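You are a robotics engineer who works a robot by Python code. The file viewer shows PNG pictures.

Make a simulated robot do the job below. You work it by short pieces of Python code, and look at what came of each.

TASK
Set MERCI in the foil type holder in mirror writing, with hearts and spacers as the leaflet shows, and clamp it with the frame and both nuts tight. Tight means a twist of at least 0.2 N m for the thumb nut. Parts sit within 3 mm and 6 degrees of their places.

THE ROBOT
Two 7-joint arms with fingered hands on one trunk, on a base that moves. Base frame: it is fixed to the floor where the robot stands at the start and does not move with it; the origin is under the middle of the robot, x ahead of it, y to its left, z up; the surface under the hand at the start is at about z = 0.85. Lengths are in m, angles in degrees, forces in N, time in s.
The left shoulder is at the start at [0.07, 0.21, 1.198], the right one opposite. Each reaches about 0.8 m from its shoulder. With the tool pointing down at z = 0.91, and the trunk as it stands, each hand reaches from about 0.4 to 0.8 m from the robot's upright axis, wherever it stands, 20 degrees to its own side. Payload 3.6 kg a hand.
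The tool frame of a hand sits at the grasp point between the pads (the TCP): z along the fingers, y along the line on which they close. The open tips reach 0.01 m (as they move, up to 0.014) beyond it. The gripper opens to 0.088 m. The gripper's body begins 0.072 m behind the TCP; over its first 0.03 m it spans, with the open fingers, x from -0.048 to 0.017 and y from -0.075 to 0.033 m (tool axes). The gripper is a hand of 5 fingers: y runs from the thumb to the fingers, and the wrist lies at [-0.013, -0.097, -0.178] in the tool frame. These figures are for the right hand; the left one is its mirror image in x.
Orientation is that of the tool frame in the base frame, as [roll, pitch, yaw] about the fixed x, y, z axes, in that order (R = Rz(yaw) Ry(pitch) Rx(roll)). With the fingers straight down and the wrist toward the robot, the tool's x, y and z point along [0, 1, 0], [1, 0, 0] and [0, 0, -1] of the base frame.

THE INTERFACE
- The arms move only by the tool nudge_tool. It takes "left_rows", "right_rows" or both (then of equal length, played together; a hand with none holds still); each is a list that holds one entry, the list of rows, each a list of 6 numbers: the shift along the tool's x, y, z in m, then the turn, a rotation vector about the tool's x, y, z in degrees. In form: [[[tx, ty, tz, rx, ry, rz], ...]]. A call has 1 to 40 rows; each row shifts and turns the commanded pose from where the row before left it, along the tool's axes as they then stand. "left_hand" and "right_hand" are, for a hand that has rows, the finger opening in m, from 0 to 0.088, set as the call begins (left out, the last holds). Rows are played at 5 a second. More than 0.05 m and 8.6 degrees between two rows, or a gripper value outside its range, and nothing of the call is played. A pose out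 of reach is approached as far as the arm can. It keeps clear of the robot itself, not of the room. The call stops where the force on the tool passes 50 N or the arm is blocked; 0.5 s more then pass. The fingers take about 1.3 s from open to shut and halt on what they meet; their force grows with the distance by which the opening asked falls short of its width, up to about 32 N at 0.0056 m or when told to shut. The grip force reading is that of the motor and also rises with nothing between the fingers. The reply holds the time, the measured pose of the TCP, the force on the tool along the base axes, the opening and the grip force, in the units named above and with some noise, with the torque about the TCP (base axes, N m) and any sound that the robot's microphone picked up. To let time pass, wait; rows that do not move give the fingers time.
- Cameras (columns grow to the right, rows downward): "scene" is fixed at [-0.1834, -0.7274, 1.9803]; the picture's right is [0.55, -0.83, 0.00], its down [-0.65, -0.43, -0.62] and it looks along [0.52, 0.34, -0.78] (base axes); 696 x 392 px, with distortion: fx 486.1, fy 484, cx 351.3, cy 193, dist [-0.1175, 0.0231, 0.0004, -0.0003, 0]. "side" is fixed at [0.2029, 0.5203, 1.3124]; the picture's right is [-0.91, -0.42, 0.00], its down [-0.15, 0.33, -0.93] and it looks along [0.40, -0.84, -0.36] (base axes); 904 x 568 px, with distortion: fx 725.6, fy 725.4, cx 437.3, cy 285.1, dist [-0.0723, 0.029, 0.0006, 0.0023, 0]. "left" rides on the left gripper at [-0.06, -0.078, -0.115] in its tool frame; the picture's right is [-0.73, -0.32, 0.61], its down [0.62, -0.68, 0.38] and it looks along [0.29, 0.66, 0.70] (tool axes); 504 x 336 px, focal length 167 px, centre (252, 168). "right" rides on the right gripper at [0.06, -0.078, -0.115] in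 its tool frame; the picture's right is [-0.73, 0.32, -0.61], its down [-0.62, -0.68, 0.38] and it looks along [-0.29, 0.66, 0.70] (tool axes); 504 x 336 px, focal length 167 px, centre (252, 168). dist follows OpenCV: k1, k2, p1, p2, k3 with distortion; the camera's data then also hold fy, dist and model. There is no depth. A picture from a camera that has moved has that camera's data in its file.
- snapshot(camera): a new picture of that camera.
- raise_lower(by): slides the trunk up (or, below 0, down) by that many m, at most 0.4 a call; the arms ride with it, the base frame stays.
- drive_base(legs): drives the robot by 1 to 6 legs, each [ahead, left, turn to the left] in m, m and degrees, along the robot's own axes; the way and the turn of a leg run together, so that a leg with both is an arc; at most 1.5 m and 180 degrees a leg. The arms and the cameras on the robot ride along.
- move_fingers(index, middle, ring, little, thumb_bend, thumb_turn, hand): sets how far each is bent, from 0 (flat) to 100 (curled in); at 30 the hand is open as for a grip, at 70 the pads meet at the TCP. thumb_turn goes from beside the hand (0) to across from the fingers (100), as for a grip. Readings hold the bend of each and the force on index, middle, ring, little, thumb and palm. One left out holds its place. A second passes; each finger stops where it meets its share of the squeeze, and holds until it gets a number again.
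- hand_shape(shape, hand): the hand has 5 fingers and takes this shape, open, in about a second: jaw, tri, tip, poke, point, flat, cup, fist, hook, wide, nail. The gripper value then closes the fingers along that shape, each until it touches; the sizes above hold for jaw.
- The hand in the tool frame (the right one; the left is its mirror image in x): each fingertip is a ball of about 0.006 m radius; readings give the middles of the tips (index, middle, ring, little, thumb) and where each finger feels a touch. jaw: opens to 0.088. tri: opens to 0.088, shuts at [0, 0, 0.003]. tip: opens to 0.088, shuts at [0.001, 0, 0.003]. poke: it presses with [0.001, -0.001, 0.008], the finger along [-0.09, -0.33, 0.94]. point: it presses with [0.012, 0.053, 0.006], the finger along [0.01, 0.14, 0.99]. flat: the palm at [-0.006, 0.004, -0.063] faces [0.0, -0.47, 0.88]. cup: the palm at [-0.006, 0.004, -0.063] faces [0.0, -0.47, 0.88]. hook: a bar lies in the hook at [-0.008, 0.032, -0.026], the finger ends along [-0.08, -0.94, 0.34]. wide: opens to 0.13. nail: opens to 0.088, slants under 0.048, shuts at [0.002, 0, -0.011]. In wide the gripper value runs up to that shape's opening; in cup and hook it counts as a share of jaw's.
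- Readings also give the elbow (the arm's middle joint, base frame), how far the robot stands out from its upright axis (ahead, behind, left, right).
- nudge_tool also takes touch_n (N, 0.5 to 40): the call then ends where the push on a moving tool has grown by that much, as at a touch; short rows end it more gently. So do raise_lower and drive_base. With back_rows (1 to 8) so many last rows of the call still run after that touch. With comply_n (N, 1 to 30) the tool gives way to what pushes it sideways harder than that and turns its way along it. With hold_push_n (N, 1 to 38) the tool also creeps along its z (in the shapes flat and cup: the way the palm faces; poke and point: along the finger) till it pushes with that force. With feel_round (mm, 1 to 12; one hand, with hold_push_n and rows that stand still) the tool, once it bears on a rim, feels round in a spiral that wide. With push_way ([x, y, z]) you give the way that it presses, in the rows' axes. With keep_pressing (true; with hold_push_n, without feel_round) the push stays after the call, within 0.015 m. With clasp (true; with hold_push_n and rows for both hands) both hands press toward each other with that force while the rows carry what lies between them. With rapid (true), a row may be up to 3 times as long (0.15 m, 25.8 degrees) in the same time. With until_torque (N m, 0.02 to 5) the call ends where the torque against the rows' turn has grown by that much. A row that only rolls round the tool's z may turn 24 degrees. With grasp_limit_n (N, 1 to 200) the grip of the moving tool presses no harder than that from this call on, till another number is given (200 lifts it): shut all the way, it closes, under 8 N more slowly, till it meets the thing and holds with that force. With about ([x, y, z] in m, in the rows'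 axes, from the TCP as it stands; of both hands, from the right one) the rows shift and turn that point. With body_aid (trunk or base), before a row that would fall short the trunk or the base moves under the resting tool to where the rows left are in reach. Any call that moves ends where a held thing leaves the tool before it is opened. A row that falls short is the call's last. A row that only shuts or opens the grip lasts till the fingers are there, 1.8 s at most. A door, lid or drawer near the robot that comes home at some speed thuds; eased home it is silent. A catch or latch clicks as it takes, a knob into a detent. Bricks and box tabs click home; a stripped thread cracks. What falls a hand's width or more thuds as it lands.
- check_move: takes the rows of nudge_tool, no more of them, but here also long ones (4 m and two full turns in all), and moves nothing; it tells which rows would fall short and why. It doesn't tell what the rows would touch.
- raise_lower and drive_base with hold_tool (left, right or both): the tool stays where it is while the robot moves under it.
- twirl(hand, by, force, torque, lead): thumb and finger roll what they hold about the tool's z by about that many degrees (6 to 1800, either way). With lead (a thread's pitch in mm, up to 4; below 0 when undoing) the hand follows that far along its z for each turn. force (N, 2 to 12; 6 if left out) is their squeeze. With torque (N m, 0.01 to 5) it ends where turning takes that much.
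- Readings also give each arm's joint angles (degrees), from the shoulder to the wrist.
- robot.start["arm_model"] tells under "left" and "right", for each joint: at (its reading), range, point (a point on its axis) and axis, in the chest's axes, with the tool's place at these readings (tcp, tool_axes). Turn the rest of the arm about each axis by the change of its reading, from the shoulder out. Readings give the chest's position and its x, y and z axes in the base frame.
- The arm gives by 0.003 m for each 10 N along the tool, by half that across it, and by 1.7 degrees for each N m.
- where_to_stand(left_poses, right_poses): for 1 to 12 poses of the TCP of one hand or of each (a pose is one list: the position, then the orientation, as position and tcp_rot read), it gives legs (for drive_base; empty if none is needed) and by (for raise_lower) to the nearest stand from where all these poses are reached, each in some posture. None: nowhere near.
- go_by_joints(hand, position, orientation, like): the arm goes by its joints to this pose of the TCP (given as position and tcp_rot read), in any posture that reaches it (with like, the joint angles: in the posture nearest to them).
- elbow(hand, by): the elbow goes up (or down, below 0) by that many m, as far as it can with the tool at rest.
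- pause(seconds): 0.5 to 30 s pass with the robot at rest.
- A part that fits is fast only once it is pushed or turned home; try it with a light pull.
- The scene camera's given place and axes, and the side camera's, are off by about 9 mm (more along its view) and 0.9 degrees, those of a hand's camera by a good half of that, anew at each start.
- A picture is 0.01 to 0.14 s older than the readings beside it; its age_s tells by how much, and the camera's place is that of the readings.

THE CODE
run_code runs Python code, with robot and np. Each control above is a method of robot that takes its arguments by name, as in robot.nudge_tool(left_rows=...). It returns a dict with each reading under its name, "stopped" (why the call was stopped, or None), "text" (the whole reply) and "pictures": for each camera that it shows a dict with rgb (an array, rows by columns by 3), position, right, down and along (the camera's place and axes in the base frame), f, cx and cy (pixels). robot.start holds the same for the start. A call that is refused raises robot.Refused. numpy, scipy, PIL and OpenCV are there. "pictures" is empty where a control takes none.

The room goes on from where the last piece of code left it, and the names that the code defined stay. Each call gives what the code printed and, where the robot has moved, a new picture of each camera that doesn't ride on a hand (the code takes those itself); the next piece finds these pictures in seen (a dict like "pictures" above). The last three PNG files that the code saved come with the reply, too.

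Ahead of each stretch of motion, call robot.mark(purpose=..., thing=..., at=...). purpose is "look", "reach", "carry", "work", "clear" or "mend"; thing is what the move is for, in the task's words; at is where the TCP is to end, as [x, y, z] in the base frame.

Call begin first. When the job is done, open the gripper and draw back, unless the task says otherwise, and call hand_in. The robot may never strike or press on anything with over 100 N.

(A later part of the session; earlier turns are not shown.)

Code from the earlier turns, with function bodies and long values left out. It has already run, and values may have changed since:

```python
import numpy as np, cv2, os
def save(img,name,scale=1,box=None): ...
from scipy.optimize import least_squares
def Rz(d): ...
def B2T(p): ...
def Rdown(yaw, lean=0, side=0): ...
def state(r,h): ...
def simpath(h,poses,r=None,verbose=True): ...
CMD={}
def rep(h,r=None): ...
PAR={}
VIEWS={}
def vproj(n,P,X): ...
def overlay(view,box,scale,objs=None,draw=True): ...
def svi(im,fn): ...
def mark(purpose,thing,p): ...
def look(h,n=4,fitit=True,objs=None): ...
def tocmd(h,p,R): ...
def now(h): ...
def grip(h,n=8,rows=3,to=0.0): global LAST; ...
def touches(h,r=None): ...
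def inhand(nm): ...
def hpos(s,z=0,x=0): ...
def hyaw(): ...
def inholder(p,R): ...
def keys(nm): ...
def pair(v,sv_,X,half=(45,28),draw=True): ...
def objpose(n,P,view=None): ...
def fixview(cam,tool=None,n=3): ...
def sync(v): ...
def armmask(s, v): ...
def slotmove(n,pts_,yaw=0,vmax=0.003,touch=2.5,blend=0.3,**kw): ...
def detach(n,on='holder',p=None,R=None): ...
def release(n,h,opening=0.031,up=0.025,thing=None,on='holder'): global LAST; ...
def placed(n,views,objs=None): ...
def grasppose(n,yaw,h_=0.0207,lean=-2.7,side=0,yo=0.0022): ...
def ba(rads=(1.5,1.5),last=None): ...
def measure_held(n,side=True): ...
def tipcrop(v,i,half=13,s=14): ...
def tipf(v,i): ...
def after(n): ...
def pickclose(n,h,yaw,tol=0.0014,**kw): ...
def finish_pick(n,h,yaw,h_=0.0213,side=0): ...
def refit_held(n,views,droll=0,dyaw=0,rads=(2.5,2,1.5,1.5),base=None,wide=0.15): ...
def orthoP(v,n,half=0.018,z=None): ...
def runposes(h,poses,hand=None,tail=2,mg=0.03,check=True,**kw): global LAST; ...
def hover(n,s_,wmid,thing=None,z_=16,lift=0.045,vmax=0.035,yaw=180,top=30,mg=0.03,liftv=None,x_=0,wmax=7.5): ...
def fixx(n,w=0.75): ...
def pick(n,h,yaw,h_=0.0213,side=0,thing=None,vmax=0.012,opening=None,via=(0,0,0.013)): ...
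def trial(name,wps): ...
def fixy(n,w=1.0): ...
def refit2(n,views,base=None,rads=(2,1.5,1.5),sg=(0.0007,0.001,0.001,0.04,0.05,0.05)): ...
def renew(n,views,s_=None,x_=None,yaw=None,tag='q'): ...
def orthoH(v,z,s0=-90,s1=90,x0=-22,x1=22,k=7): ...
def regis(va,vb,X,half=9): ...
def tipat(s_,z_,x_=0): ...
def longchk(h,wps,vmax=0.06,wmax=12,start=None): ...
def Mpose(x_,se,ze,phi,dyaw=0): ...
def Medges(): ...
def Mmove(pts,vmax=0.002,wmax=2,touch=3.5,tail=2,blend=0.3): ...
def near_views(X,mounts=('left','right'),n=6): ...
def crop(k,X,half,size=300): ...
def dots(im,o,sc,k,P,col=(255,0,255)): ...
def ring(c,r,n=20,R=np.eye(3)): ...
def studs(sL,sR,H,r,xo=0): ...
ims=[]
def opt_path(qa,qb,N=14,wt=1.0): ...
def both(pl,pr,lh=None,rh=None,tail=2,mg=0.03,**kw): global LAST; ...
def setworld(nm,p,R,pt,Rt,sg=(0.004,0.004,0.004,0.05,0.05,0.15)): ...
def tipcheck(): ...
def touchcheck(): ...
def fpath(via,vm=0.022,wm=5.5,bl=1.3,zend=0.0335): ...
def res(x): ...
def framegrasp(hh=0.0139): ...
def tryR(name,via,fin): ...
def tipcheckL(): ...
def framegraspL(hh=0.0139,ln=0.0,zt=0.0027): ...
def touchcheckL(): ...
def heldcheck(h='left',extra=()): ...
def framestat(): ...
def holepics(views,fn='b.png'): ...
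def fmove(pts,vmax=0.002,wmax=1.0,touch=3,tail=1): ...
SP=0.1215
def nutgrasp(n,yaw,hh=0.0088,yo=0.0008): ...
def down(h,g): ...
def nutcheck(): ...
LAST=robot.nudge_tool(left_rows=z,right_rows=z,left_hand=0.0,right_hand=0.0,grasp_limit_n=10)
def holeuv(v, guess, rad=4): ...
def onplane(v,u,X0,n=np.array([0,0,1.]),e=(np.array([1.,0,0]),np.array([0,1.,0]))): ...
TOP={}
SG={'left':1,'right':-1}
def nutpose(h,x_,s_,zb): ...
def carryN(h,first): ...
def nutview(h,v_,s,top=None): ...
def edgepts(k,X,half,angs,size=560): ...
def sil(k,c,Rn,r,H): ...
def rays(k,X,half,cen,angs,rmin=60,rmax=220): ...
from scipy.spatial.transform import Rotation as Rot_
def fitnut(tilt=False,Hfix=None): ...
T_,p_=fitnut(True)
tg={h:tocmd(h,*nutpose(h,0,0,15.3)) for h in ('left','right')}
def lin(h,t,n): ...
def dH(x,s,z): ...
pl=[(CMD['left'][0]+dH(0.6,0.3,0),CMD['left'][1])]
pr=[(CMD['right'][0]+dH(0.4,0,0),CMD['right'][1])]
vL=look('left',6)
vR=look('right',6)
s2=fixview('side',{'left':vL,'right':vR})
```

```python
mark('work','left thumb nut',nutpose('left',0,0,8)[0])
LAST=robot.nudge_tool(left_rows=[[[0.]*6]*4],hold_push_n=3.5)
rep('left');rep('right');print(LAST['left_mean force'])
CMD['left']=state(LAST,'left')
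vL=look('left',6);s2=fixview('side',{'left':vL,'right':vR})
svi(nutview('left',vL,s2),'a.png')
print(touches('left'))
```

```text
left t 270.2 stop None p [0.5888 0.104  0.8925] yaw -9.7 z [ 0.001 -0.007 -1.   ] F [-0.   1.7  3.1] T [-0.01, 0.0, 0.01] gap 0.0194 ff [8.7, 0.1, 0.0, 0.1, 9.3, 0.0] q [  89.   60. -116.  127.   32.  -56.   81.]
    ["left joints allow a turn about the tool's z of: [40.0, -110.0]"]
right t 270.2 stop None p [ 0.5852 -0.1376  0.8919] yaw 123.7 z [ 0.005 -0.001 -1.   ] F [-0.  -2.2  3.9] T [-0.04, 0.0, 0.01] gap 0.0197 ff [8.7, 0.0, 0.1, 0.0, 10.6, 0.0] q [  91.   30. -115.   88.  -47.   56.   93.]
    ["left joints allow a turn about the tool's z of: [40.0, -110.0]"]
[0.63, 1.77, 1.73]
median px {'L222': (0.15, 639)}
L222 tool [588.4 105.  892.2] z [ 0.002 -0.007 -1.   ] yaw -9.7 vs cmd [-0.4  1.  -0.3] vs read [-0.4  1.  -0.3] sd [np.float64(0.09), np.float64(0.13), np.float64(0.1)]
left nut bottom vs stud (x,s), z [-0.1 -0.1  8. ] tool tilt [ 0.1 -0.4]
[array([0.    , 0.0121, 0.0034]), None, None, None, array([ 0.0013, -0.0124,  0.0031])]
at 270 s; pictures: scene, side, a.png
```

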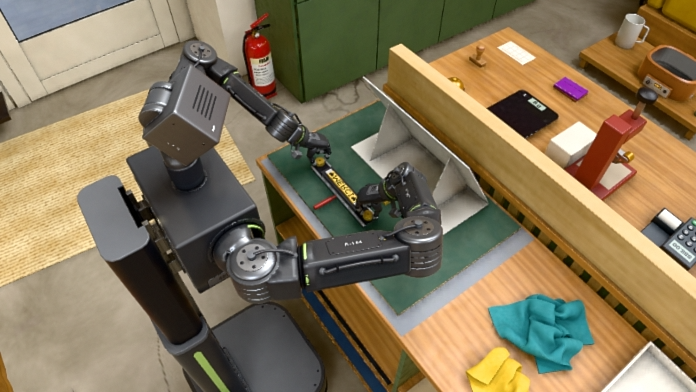

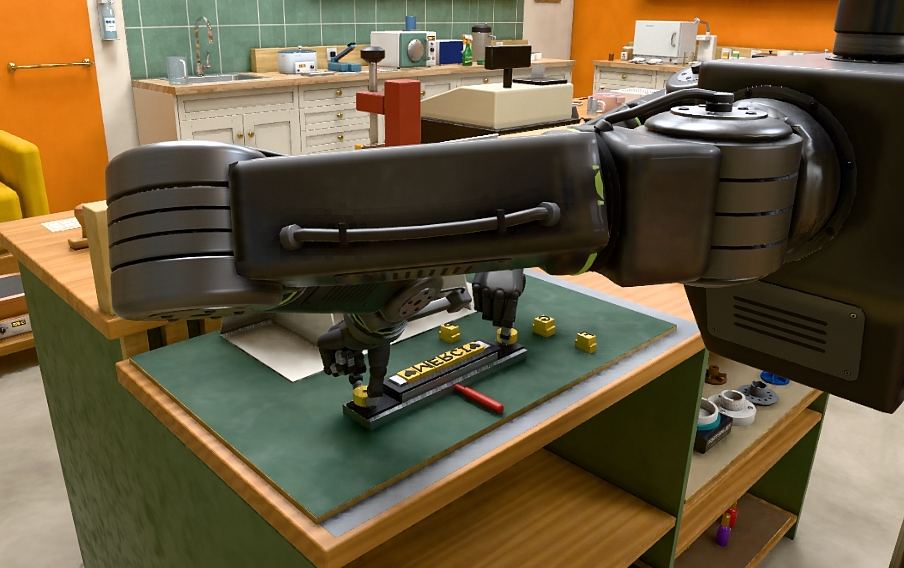

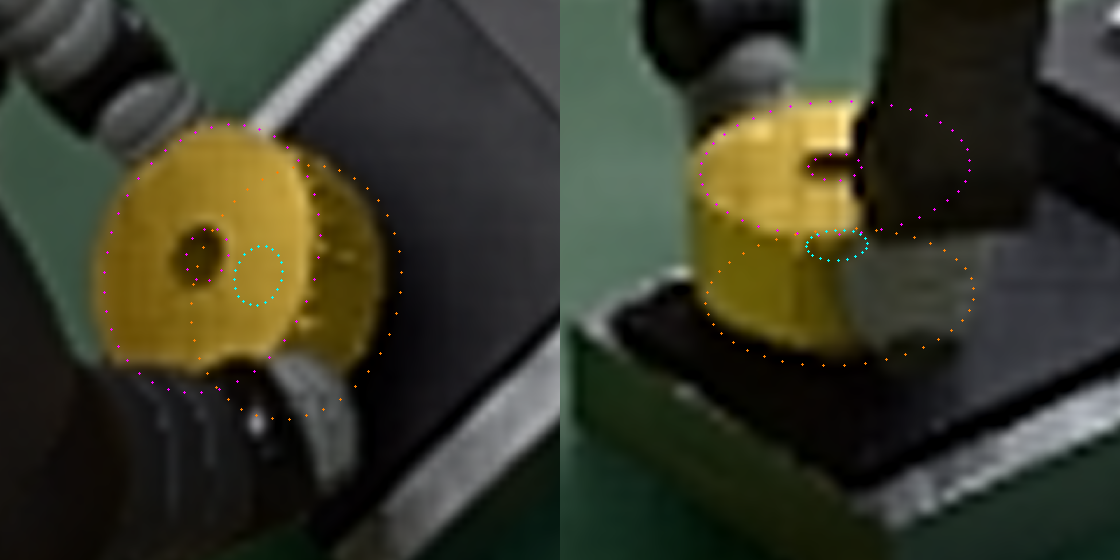

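```python
mark('work','left thumb nut',nutpose('left',0,0,7)[0])
s_before=s2
LAST=robot.twirl(hand='left',by=360,force=7,torque=0.3,lead=1.0)
rep('left');rep('right')
CMD['left']=state(LAST,'left')
vL=look('left',6);s2=fixview('side',{'left':vL,'right':vR})
svi(nutview('left',vL,s2),'a.png')
print(touches('left'),LAST['left_fingertips'])
```

```text
left t 294.6 stop None p [0.5887 0.1043 0.889 ] yaw -9.8 z [ 0.001 -0.007 -1.   ] F [0.3 0.1 0.1] T [0.03, 0.0, 0.04] gap 0.0278 ff [0.1, 0.0, 0.0, 0.0, 0.0, 0.1] q [  89.   59. -117.  127.   32.  -56.   81.]
    ['fingers rolled: 359.0', 'strokes: 12']
right t 294.6 stop None p [ 0.5856 -0.1379  0.8917] yaw 123.7 z [ 0.005 -0.001 -1.   ] F [ 1.1 -1.5  3.8] T [0.05, -0.01, 0.0] gap 0.0187 ff [9.2, 0.0, 0.0, 0.0, 10.9, 0.0] q [  91.   30. -115.   88.  -47.   56.   93.]
    ['fingers rolled: 359.0', 'strokes: 12']
median px {'L224': (0.17, 628)}
L224 tool [588.4 104.5 890. ] z [ 0.001 -0.007 -1.   ] yaw -9.6 vs cmd [-0.4  0.2  1. ] vs read [-0.4  0.2  1. ] sd [np.float64(0.09), np.float64(0.12), np.float64(0.1)]
left nut bottom vs stud (x,s), z [-0.1 -0.7  5.8] tool tilt [ 0.1 -0.4]
None [[-0.0009, 0.0203, 0.0035], [0.0072, -0.0028, -0.0428], [0.0209, -0.0044, -0.05], [0.031, -0.0064, -0.055], [0.0024, -0.0224, 0.0017]]
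at 295 s; pictures: scene, side, a.png
```

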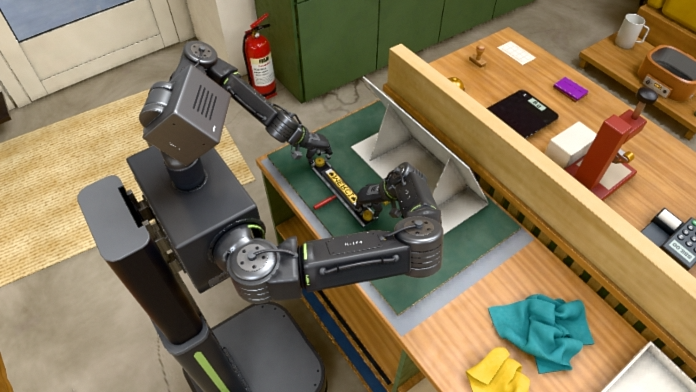

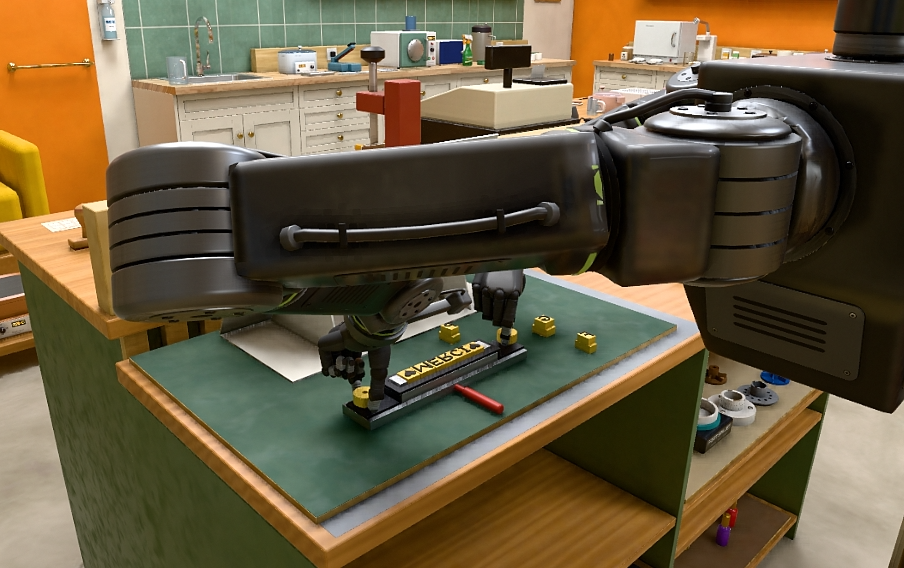

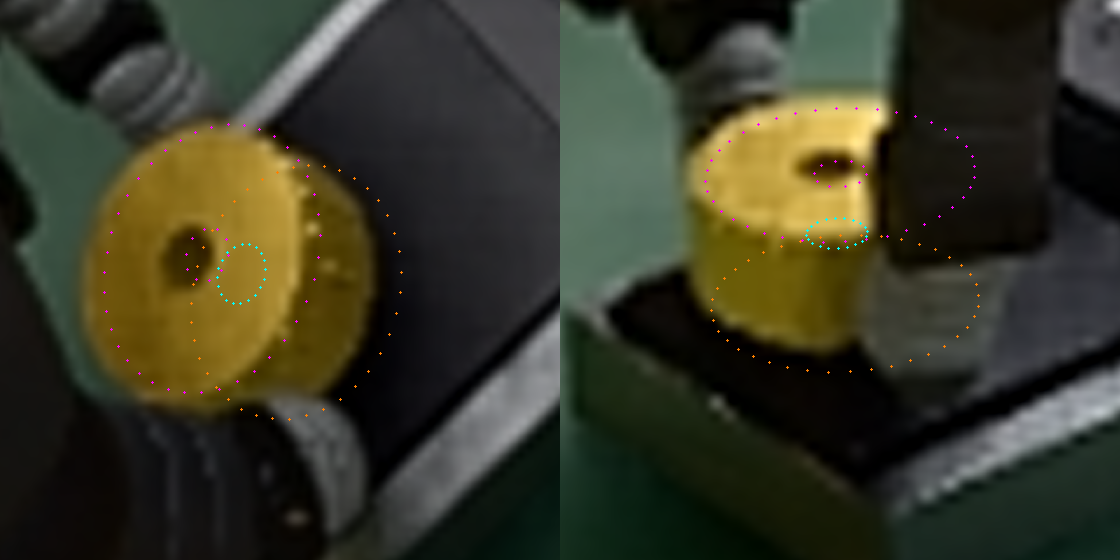

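```python
def nutz(h,v,zg,rad=4):
    # nut top from the hole in one view, on the stud's axis
    for it in range(2):
        u=holeuv(v,hpos(SG[h]*SP,zg/1000),rad)
        o=least_squares(lambda a:vproj(v,PAR,np.array([hpos(SG[h]*SP,a[0]/1000)]))[0]-u,[zg]);zg=o.x[0]
    return round(zg,2),o.fun.round(2),u.round(2)
def tri(h,v,s,zg):
    u=holeuv(v,hpos(SG[h]*SP,zg/1000));w=holeuv(s,hpos(SG[h]*SP,zg/1000),3.5)
    o=least_squares(lambda a:np.r_[vproj(v,PAR,np.array([hpos(SG[h]*SP+a[1]/1000,a[2]/1000,a[0]/1000)]))[0]-u,vproj(s,PAR,np.array([hpos(SG[h]*SP+a[1]/1000,a[2]/1000,a[0]/1000)]))[0]-w],[0,0,zg]);return o.x.round(2),o.fun.round(2)
for v in ('L219','L222','L224'): print(v,nutz('left',v,22.5))
print(nutz('right','R220',22.5))
print(tri('left','L224',s2,21.5))
ims=[]
for k in (s_before,s2):
    im,o,sc=crop(k,hpos(SP,0.012),24,560);ims.append(im)
svi(np.hstack(ims),'a.png')
```

```text
L219 (np.float64(23.51), array([ 0.16, -0.38]), array([252.85, 201.35]))
L222 (np.float64(23.44), array([ 0.16, -0.39]), array([252.36, 201.39]))
L224 (np.float64(22.21), array([ 0.15, -0.37]), array([251.27, 201.49]))
(np.float64(22.65), array([-0.11, -0.24]), array([253.52, 194.08]))
Traceback (most recent call last):
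  File "code161", line 13, in <module>
    print(tri('left','L224',s2,21.5))
          ~~~^^^^^^^^^^^^^^^^^^^^^^^
  File "code161", line 9, in tri
    u=holeuv(v,hpos(SG[h]*SP,zg/1000));w=holeuv(s,hpos(SG[h]*SP,zg/1000),3.5)
                                         ~~~~~~^^^^^^^^^^^^^^^^^^^^^^^^^^^^^^
  File "code151", line 7, in holeuv
    x0,y0=int(u[0]),int(u[1]);yy,xx=np.mgrid[y0-rad-2:y0+rad+3,x0-rad-2:x0+rad+3];d=np.hypot(xx+0.5-u[0],yy+0.5-u[1]);a=im[yy,xx]
                                                                                                                        ~~^^^^^^^
IndexError: arrays used as indices must be of integer (or boolean) type
at 295 s; pictures: none, as the robot has not moved
```

```python
mark('work','left thumb nut',nutpose('left',0,0,4)[0])
LAST=robot.twirl(hand='left',by=900,force=7,torque=0.3,lead=0.9)
rep('left');rep('right')
CMD['left']=state(LAST,'left')
vL=look('left',6);s2=fixview('side',{'left':vL,'right':vR})
svi(nutview('left',vL,s2),'a.png')
print(touches('left'),LAST['left_fingertips']);print(nutz('left',vL,19.5))
```

```text
left t 352.4 stop None p [0.5886 0.1047 0.8886] yaw -9.8 z [ 0.001 -0.007 -1.   ] F [ 0.5 -0.2 -0.2] T [0.0, -0.01, 0.0] gap 0.0313 ff [0.1, 0.0, 0.0, 0.0, 0.1, 0.0] q [  89.   59. -116.  127.   32.  -56.   81.]
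    ['fingers rolled: 898.0', 'strokes: 28']
right t 352.4 stop None p [ 0.5849 -0.1371  0.8906] yaw 123.7 z [ 0.003 -0.002 -1.   ] F [1.5 1.1 2.3] T [-0.03, -0.01, 0.0] gap 0.022 ff [10.4, 0.0, 0.0, 0.1, 9.9, 0.1] q [  91.   30. -115.   88.  -47.   56.   93.]
    ['fingers rolled: 898.0', 'strokes: 28']
median px {'L226': (0.15, 632)}
L226 tool [588.2 104.5 889.4] z [ 0.001 -0.007 -1.   ] yaw -9.6 vs cmd [-0.4 -0.2  0.8] vs read [-0.4 -0.2  0.8] sd [np.float64(0.09), np.float64(0.11), np.float64(0.11)]
left nut bottom vs stud (x,s), z [-0.3 -0.7  5.2] tool tilt [ 0.  -0.4]
None [[0.0, 0.0201, 0.0029], [0.007, -0.0031, -0.0422], [0.021, -0.0066, -0.0479], [0.0309, -0.0065, -0.0538], [0.0012, -0.024, 0.0018]]
(np.float64(19.58), array([ 0.25, -0.6 ]), array([252.48, 202.12]))
at 352 s; pictures: scene, side, a.png
```

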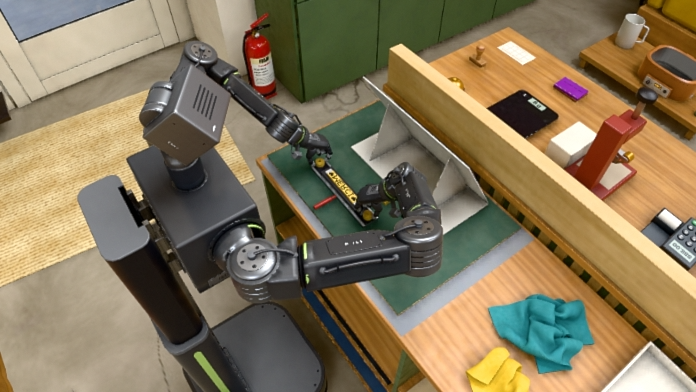

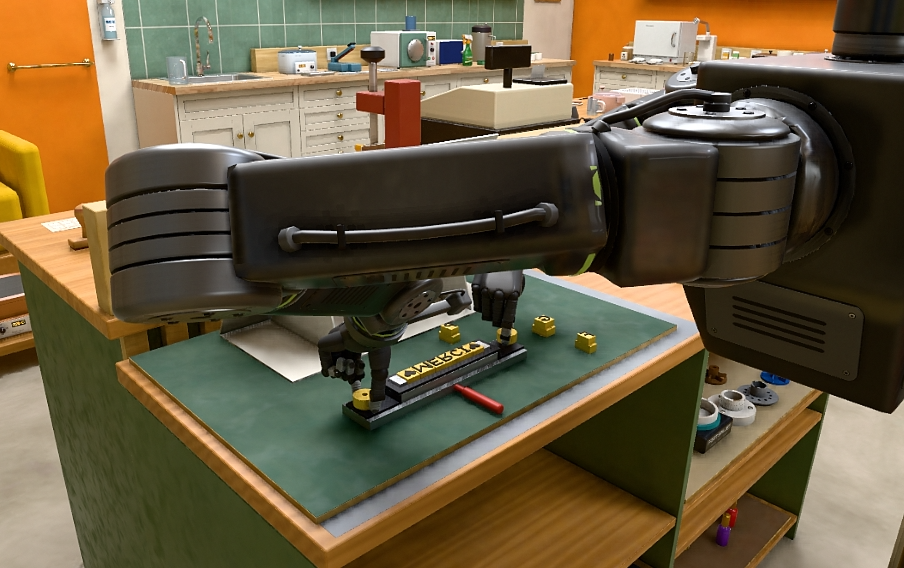

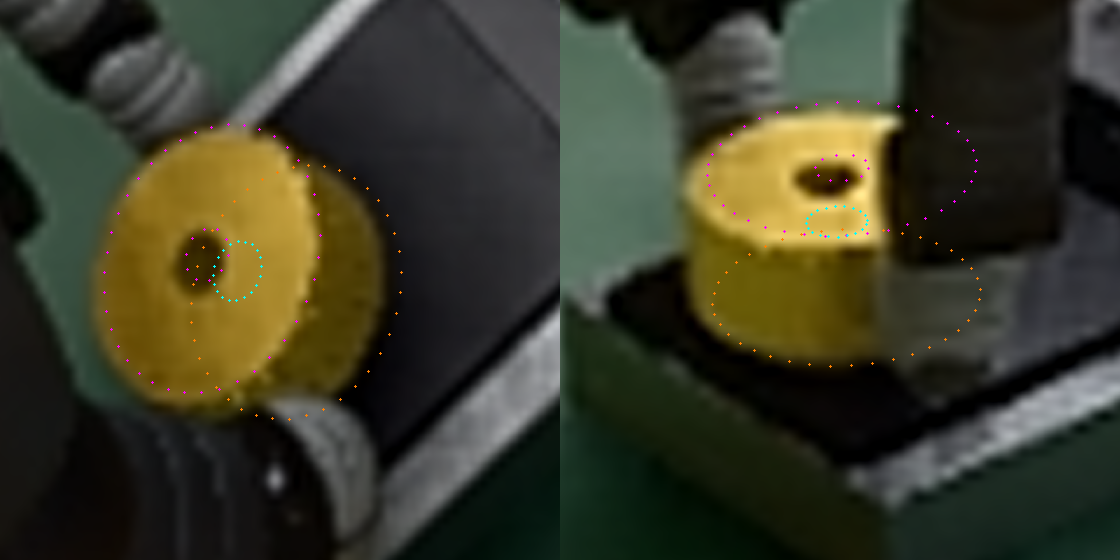

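```python
mark('work','left thumb nut',nutpose('left',0,0,3)[0])
LAST=robot.twirl(hand='left',by=930,force=7,torque=0.3,lead=1.0)
rep('left');rep('right')
CMD['left']=state(LAST,'left')
vL=look('left',6);s2=fixview('side',{'left':vL,'right':vR})
svi(nutview('left',vL,s2),'a.png')
print(touches('left'),LAST['left_fingertips']);print(nutz('left',vL,17.5))
```

```text
left t 413.3 stop None p [0.5799 0.1023 0.8919] yaw -30.9 z [-0.006 -0.013 -1.   ] F [-0.4  0.8  0. ] T [-0.01, -0.01, 0.0] gap 0.0494 ff [0.0, 0.0, 0.0, 0.0, 0.0, 0.0] q [  85.   65. -112.  125.   43.  -41.   51.]
    ['fingers rolled: 365.0', 'strokes: 10']
right t 413.3 stop None p [ 0.5846 -0.1377  0.8903] yaw 123.7 z [ 0.003 -0.002 -1.   ] F [-0.9 -1.4  1.3] T [0.0, -0.01, 0.0] gap 0.021 ff [9.6, 0.0, 0.0, 0.0, 10.0, 0.0] q [  90.   30. -115.   88.  -47.   56.   93.]
    ['fingers rolled: 365.0', 'strokes: 10']
median px {'L228': (0.2, 575)}
L228 tool [580.2 101.5 892. ] z [-0.004 -0.011 -1.   ] yaw -30.8 vs cmd [ 0.3 -0.8  0.1] vs read [ 0.3 -0.8  0.1] sd [np.float64(0.13), np.float64(0.15), np.float64(0.12)]
left nut bottom vs stud (x,s), z [-8.5 -3.3  7.8] tool tilt [-0.2 -0.6]
None [[-0.0004, 0.0302, 0.003], [0.0079, -0.0029, -0.0388], [0.0211, -0.0068, -0.0471], [0.0307, -0.0065, -0.0517], [-0.0003, -0.0314, 0.0024]]
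(np.float64(19.2), array([ 0.23, -0.56]), array([247.61, 201.98]))
at 413 s; pictures: scene, side, a.png
```

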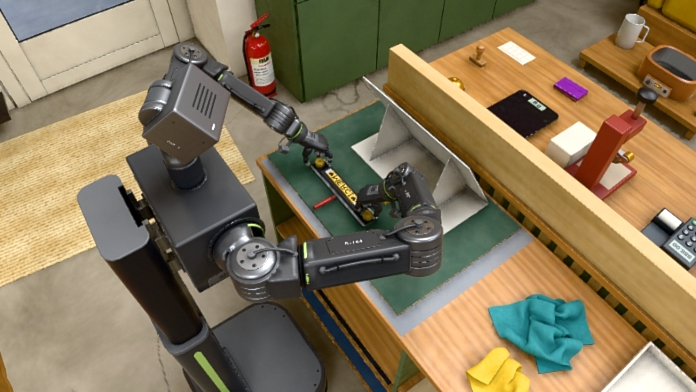

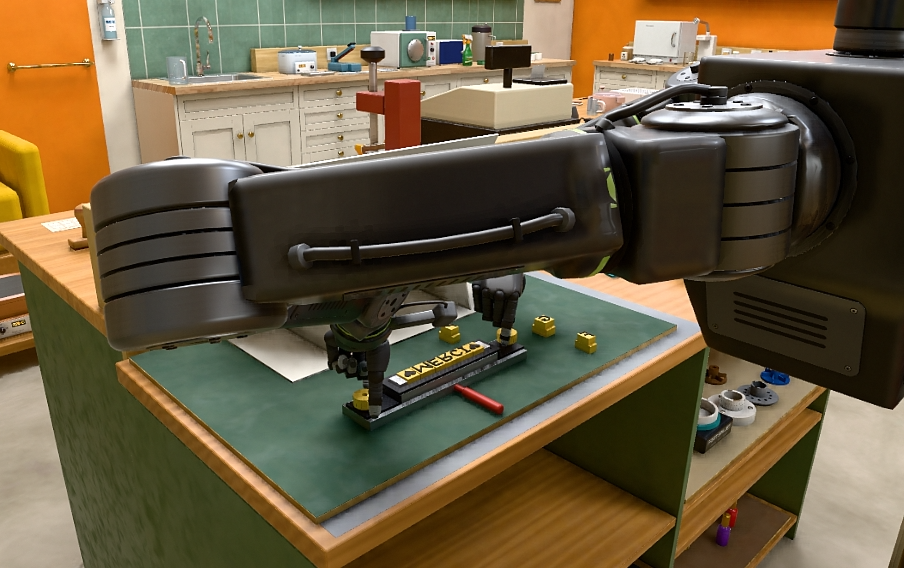

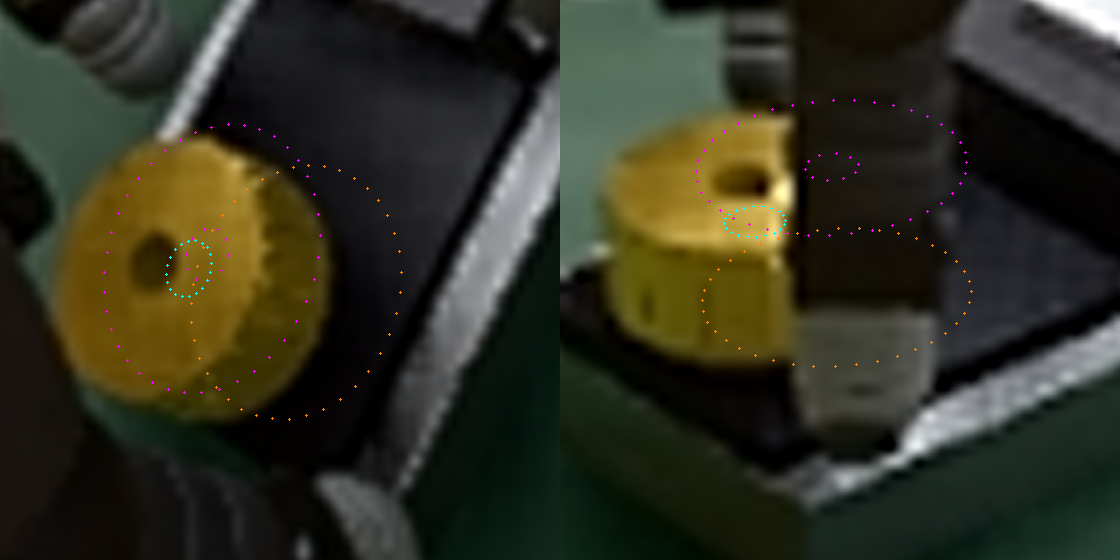

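```python
print(LAST['text']);print({k:v for k,v in LAST.items() if k not in ('text','pictures') and not k.startswith(('left_','right_'))})
```

```text
clock: 413.3
left_position: [0.578, -0.1123, 0.8919]
left_tcp_rot: [179.9, 0.8, 38.1]
left_wrist_force: [-0.1, 0.9, 0.0]
left_mean force: [-1.43, -0.52, 0.17]
left_wrist_torque: [-0.01, -0.01, 0.0]
left_finger_gap: 0.0494
left_grasp_force: 0.1
left_shape: tip
left_bend: [48.0, 93.0, 95.0, 96.0, 46.0, 100.0]
left_finger forces: [0.0, 0.0, 0.0, 0.0, 0.0, 0.0]
left_fingertips: [[-0.0004, 0.0302, 0.003], [0.0079, -0.0029, -0.0388], [0.0211, -0.0068, -0.0471], [0.0307, -0.0065, -0.0517], [-0.0003, -0.0314, 0.0024]]
left_joint angles: [85.4, 64.6, -112.3, 124.7, 43.1, -40.9, 50.8]
left_elbow: [0.4756, 0.2392, 1.1801]
right_position: [0.4964, -0.3381, 0.8903]
right_tcp_rot: [-179.8, 0.1, -167.3]
right_wrist_force: [-1.3, -1.0, 1.3]
right_mean force: [-0.64, -0.48, 1.1]
right_wrist_torque: [0.0, -0.01, 0.0]
right_finger_gap: 0.021
right_grasp_force: 9.5
right_shape: tip
right_bend: [61.0, 100.0, 100.0, 100.0, 61.0, 100.0]
right_finger forces: [9.6, 0.0, 0.0, 0.0, 10.0, 0.0]
right_fingertips: [[0.0005, 0.0149, 0.0035], [-0.0071, -0.0014, -0.0493], [-0.0215, -0.0043, -0.0543], [-0.0312, -0.0051, -0.0591], [0.0002, -0.0175, 0.0021]]
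right_touch: [[0.0008, 0.012, 0.0032], -, -, -, [-0.0004, -0.0131, 0.0019]]
right_joint angles: [90.3, 29.5, -115.1, 87.8, -47.3, 55.8, 92.9]
right_elbow: [0.2987, -0.5656, 1.1915]
trunk travel left (down, up): [-0.736, 0.204]
robot x, y, heading: [0.0921, -0.1253, -21.1]
stands out: [0.576, 0.267, 0.547, 0.414]
chest position: [0.0968, -0.1233, 1.2038]
chest axes: [[0.9329, -0.3601, -0.0027], [0.3601, 0.9329, -0.0004], [0.0026, -0.0006, 1.0]]
fingers rolled: 365.0
strokes: 10
{'stopped': None, 'clock': 413.3, 'trunk travel left (down, up)': [-0.736, 0.204], 'robot x, y, heading': [0.0921, -0.1253, -21.1], 'stands out': [0.576, 0.267, 0.547, 0.414], 'chest position': [0.0968, -0.1233, 1.2038], 'chest axes': [[0.9329, -0.3601, -0.0027], [0.3601, 0.9329, -0.0004], [0.0026, -0.0006, 1.0]], 'fingers rolled': 365.0, 'strokes': 10}
at 413 s; pictures: none, as the robot has not moved
```

```python
def tri(h,v,s,zg):
    u=holeuv(v,hpos(SG[h]*SP,zg/1000));w=holeuv(s,hpos(SG[h]*SP,zg/1000),4)
    o=least_squares(lambda a:np.r_[vproj(v,PAR,np.array([hpos(SG[h]*SP+a[1]/1000,a[2]/1000,a[0]/1000)]))[0]-u,vproj(s,PAR,np.array([hpos(SG[h]*SP+a[1]/1000,a[2]/1000,a[0]/1000)]))[0]-w],[0,0,zg]);return o.x.round(2),o.fun.round(2)
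print([k for k in VIEWS][-10:])
for v,s_,z in (('L224','S225',21.5),('L226','S227',18.8),('L228','S229',18.3)): print(v,tri('left',v,s_,z))
for X in (hpos(0.06,0.015),hpos(0,0.015),hpos(-0.05,0.015),hpos(0.13,-0.004,-0.02)): print(regis('S223','S229',X))
print(regis('S223','S229',np.array([0.597,-0.235,0.87])),regis('S223','S229',np.array([0.522,-0.235,0.87])))
svi(overlay('L228') if True else None,'a.png') if False else None
im,o,sc=crop('S229',hpos(0.10,0.006),40,1000);svi(im,'a.png')
save(VIEWS['L228']['cam']['rgb'],'b.png',2.4)
```

```text
['R220', 'S221', 'L222', 'S223', 'L224', 'S225', 'L226', 'S227', 'L228', 'S229']
L224 (array([ 0.37,  0.62, 21.43]), array([ 0.04,  0.02, -0.04, -0.04]))
L226 (array([ 0.39,  0.89, 18.64]), array([ 0.03,  0.01, -0.03, -0.03]))
L228 (array([ 1.07,  0.74, 17.92]), array([-0.01, -0.  ,  0.01,  0.01]))
[-0.47  0.71]
[-0.14  0.24]
[-0.32  0.67]
[-0.55  0.68]
[-0.15  0.15] [-0.1   0.13]
at 413 s; pictures: a.png, b.png
```

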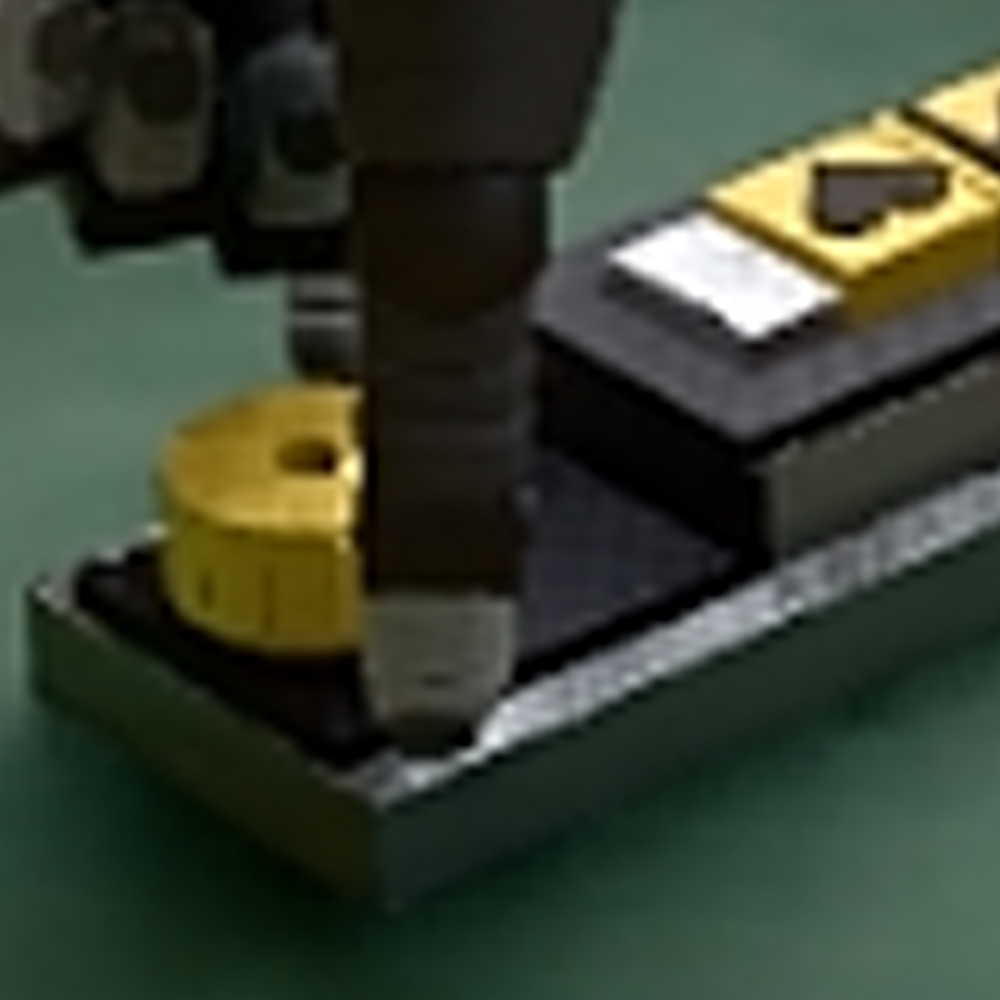

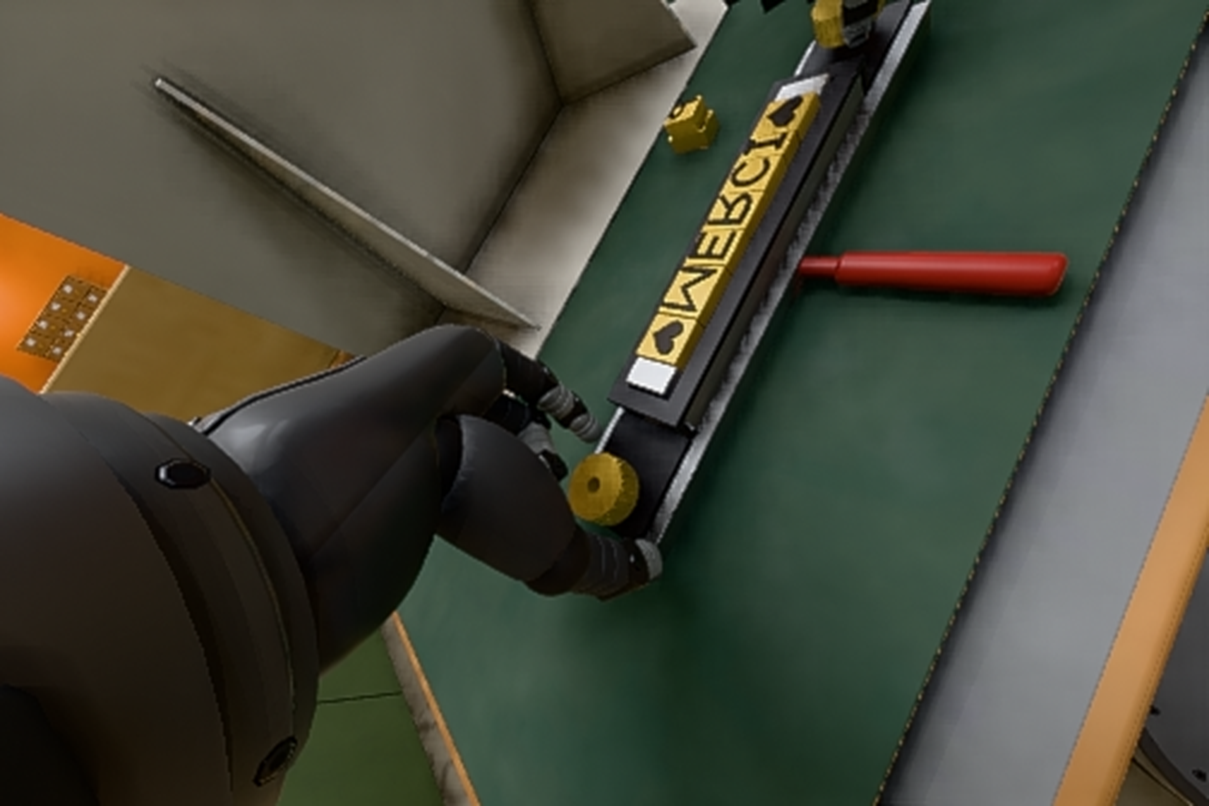

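```python
PM={'left':np.array([0.0005,-0.0011,0.0030]),'right':np.array([0.0003,-0.0009,0.0027])}
def pinchpose(h,yaw,x,s,z):
    R=Rdown(yaw);return hpos(SG[h]*SP+s/1000,z/1000,x/1000)-R@PM[h],R
tgt=pinchpose('left',15,0.6,0.6,12.3);t=tocmd('left',*tgt)
mark('reach','left thumb nut',tgt[0])
P=lin('left',t,7)
qs,cl,er=simpath('left',P);print(cl.round(3))
r=runposes('left',P,hand=0.04,tail=2)
vL=look('left',6);s2=fixview('side',{'left':vL,'right':vR})
pt,Rt=now('left');print('pinch vs stud',(Rz(hyaw()).T@(pt+Rt@PM['left']-hpos(SP))*1000).round(1),nutz('left',vL,18.5),LAST['left_fingertips'])
svi(nutview('left',vL,s2),'a.png')
```

```text
min clear 0.113 at 2 of 7 max err 0.0 q end [  76.   53. -104.  126.   31.  -80.  100.]
[0.114 0.113 0.113 0.113 0.114 0.116 0.118]
min clear 0.113 at 2 of 7 max err 0.0 q end [  76.   53. -104.  126.   31.  -80.  100.]
left t 415.2 stop None p [0.5894 0.1043 0.8888] yaw 14.7 z [ 0.002 -0.007 -1.   ] F [ 0.1 -0.2  0.3] T [-0.01, -0.02, 0.0] gap 0.0398 ff [0.0, 0.0, 0.0, 0.1, 0.0, 0.0] q [  80.   54. -106.  127.   31.  -79.  101.]
    ["left joints allow a turn about the tool's z of: [60.0, -90.0]"]
median px {'L230': (0.16, 606)}
L230 tool [589.8 104.5 888.2] z [ 0.002 -0.006 -1.   ] yaw 14.7 vs cmd [ 1.  -1.1  0.4] vs read [ 0.5  0.2 -0.6] sd [np.float64(0.08), np.float64(0.06), np.float64(0.12)]
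pinch vs stud [ 1.3  0.3 12.7] (np.float64(19.71), array([ 0.13, -0.32]), array([251.73, 203.38])) [[0.0006, 0.0261, 0.0032], [0.0079, -0.0029, -0.0388], [0.0213, -0.0066, -0.0458], [0.0307, -0.0065, -0.0517], [-0.0007, -0.0266, 0.0023]]
left nut bottom vs stud (x,s), z [ 1.7 -1.   4. ] tool tilt [ 0.1 -0.3]
at 415 s; pictures: scene, side, a.png
```

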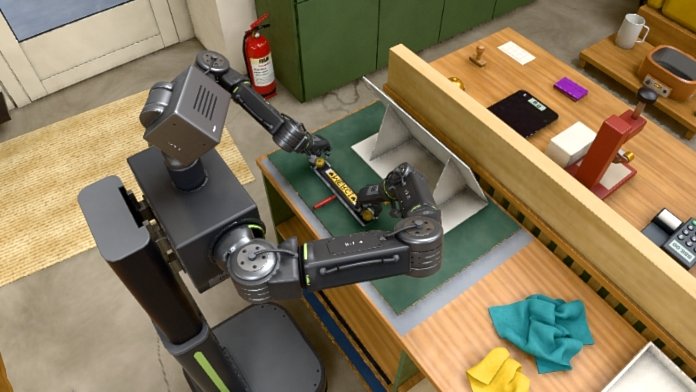

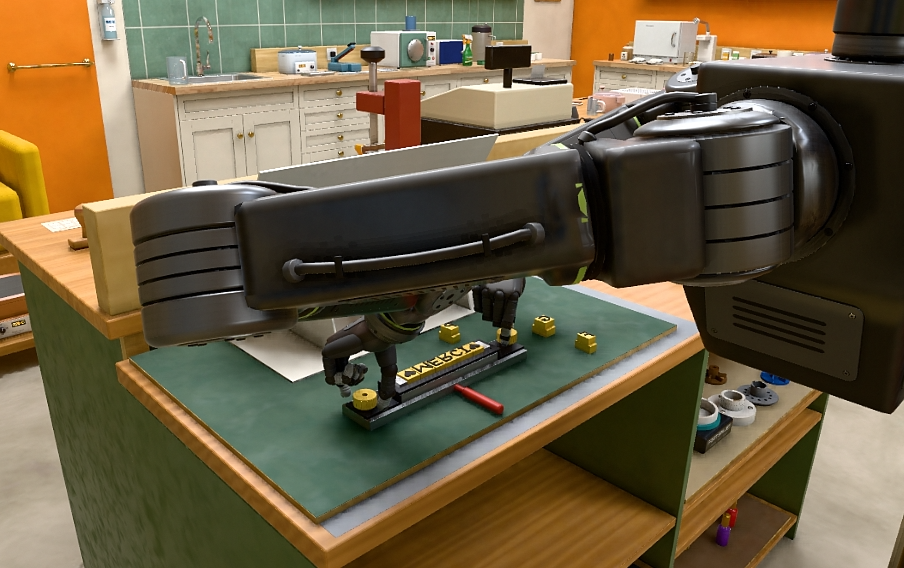

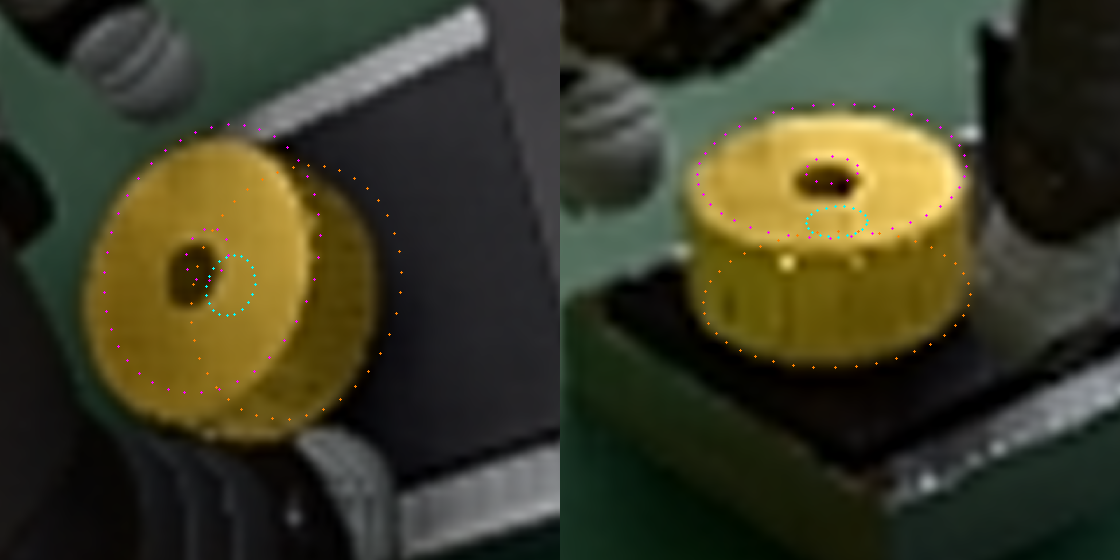

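```python
print(tri('left',vL,s2,18.0))
mark('work','left thumb nut',tgt[0])
grip('left',n=24,rows=4)
rep('right');print(touches('left'))
```

```text
(array([ 0.28,  0.97, 18.48]), array([ 0.07,  0.06, -0.09, -0.08]))
left t 417.5 stop None p [0.5893 0.1044 0.8885] yaw 15.2 z [ 0.003 -0.005 -1.   ] F [0.7 0.2 0.2] T [0.01, 0.0, 0.01] gap 0.0189 ff [13.3, 0.0, 0.0, 0.0, 12.8, 0.0] q [  80.   53. -106.  127.   32.  -79.  102.]
    ["left joints allow a turn about the tool's z of: [60.0, -90.0]"]
   tips [0.0, 0.0134, 0.0029] [-0.0006, -0.0178, 0.0024] grip 17.5 mean [0.5, 0.61, 0.15]
right t 417.5 stop None p [ 0.5848 -0.1374  0.8903] yaw 123.7 z [ 0.003 -0.002 -1.   ] F [-0.6  1.   1.7] T [0.01, -0.01, -0.04] gap 0.0214 ff [9.6, 0.0, 0.1, 0.1, 9.3, 0.1] q [  91.   30. -115.   88.  -47.   56.   93.]
    ["left joints allow a turn about the tool's z of: [60.0, -90.0]"]
[array([-0.0014,  0.0111,  0.0038]), None, None, None, array([-0.0008, -0.0159,  0.0015])]
at 417 s; pictures: scene, side
```

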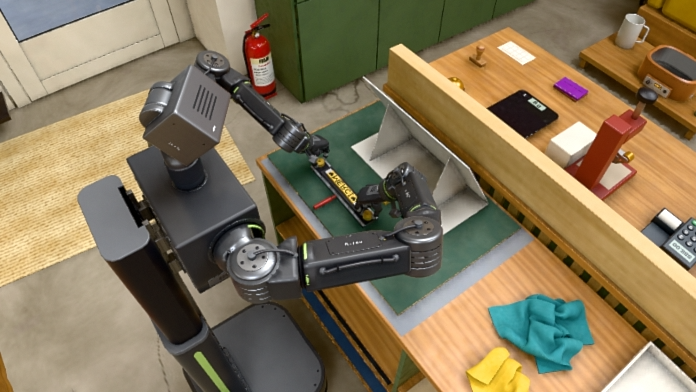

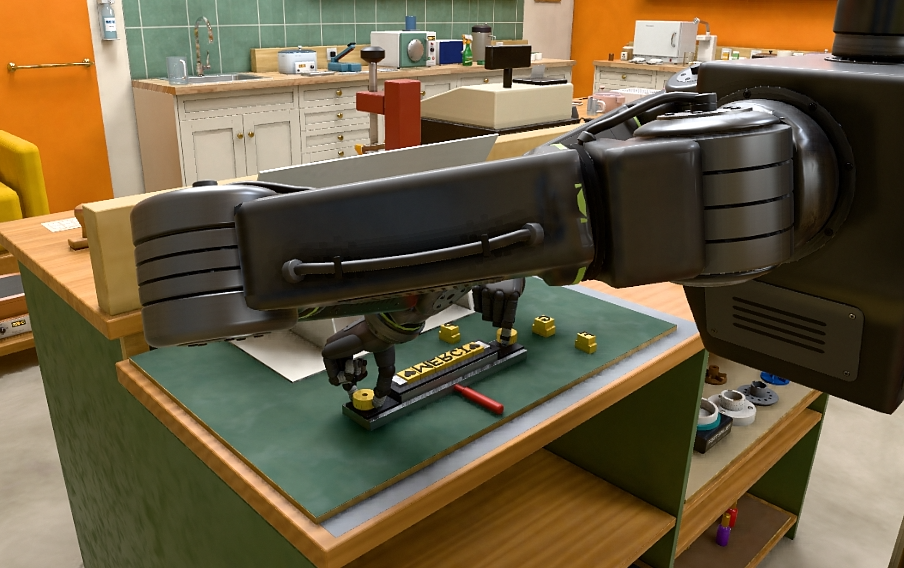

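```python
def twist(h,deg,n,tq,c,tail=0):
    global LAST
    rows=[[0,0,0,0,0,deg/n]]*n+[[0.]*6]*tail
    LAST=robot.nudge_tool(**{h+'_rows':[rows]},until_torque=tq,about=list(map(float,c)))
    for k in ('left','right'): rep(k)
    CMD[h]=state(LAST,h);print(touches(h),LAST[h+'_fingertips'][0],LAST[h+'_fingertips'][4],LAST[h+'_grasp_force'])
s_a=fixview('side',{'left':vL,'right':vR})
twist('left',24,10,0.3,[-0.0004,-0.0020,0.003])
s_b=fixview('side',{'left':vL,'right':vR})
svi(np.hstack([crop(k,hpos(SP,0.012),24,560)[0] for k in (s_a,s_b)]),'a.png')
```

```text
left t 420.1 stop None p [0.5891 0.1031 0.8883] yaw -9.1 z [ 0.001 -0.002 -1.   ] F [-0.2 -6.7 -0.4] T [-0.03, -0.03, 0.05] gap 0.0159 ff [21.5, 0.1, 0.0, 0.1, 23.1, 0.0] q [  82.   60. -110.  127.   32.  -58.   79.]
    ["left joints allow a turn about the tool's z of: [40.0, -110.0]"]
right t 420.1 stop None p [ 0.5842 -0.1371  0.8907] yaw 123.7 z [ 0.002 -0.    -1.   ] F [0.9 2.6 1.7] T [0.04, 0.01, -0.02] gap 0.0214 ff [10.4, 0.0, 0.1, 0.0, 9.3, 0.0] q [  91.   30. -115.   88.  -47.   56.   93.]
    ["left joints allow a turn about the tool's z of: [40.0, -110.0]"]
[array([0.0004, 0.01  , 0.0031]), None, None, None, array([-0.0027, -0.013 ,  0.002 ])] [0.0002, 0.0128, 0.0029] [-0.0048, -0.0167, 0.0023] 24.2
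at 420 s; pictures: scene, side, a.png
```

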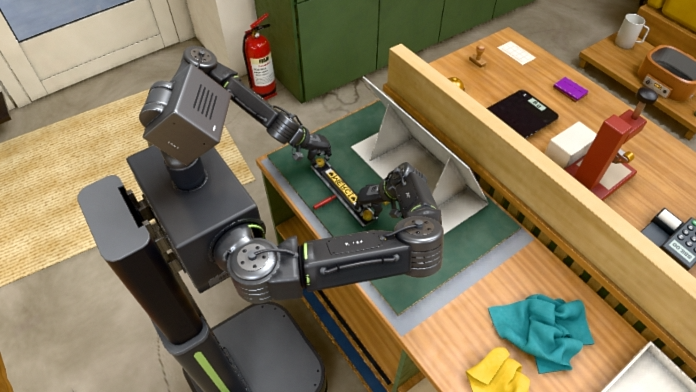

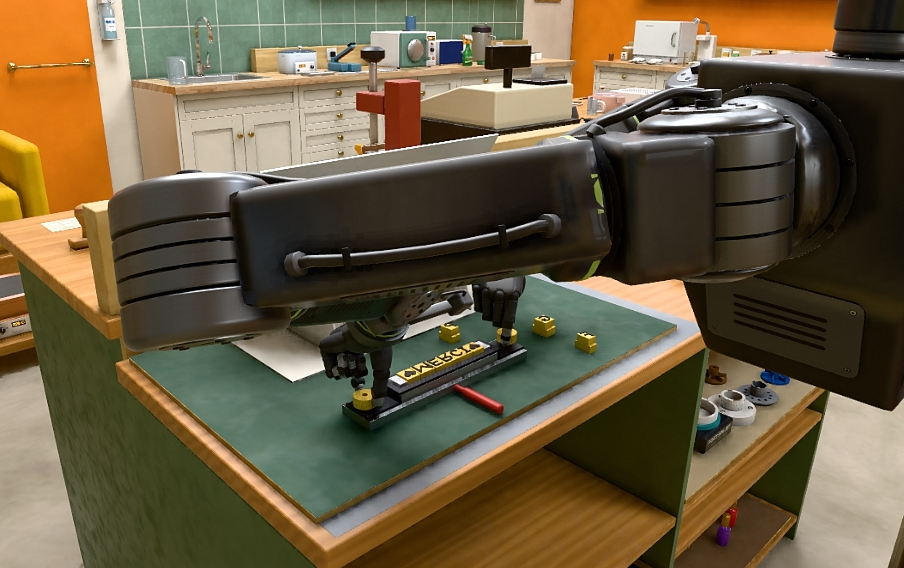

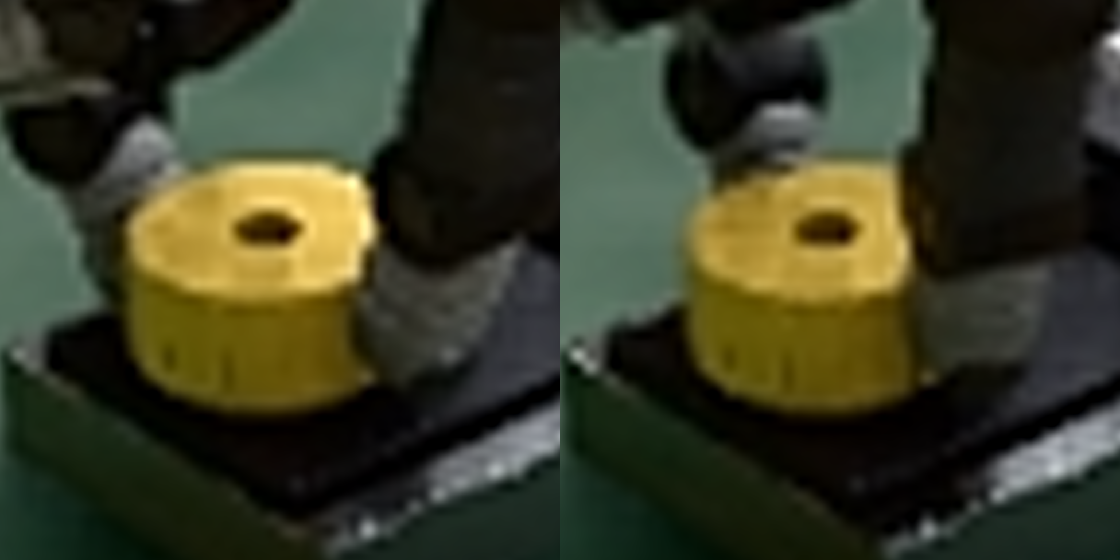

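```python
r=robot.snapshot(camera='left');print(r.keys())
def meanread(n=12):
    rs=[robot.snapshot(camera='scene') for i in range(n)]
    if 'left_wrist_torque' not in rs[0]: return None
    for h in ('left','right'):
        print(h,'F',B2T(np.mean([r[h+'_wrist_force'] for r in rs],0)).round(2),'T',B2T(np.mean([r[h+'_wrist_torque'] for r in rs],0)).round(3),'sd',np.std([r[h+'_wrist_torque'] for r in rs],0).round(3),'tips',(np.mean([r[h+'_fingertips'] for r in rs],0)[[0,1,4]]*1000).round(1).tolist(),'ff',np.mean([r[h+'_finger forces'] for r in rs],0).round(1),'t',rs[-1]['clock'])
meanread()
vL=look('left',6)
svi(np.hstack([crop(k,hpos(SP,0.012),36,700)[0] for k in ('L230',vL)]),'a.png')
print(tri('left',vL,s_b,18.2))
pt,Rt=now('left');print('nut in tool',(Rt.T@(hpos(SP+0.0009,0.012,0.0004)-pt)*1000).round(1))
```

```text
dict_keys(['stopped', 'text', 'taken', 'pictures'])
median px {'L234': (0.13, 616)}
L234 tool [588.9 102.  887.9] z [ 0.    -0.003 -1.   ] yaw -9.1 vs cmd [-0.2 -1.1 -0.4] vs read [-0.2 -1.1 -0.4] sd [np.float64(0.09), np.float64(0.1), np.float64(0.11)]
(array([ 0.46,  0.76, 18.31]), array([ 0.08,  0.04, -0.07, -0.08]))
nut in tool [ 3.1 -1.7  3.3]
at 420 s; pictures: a.png
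```

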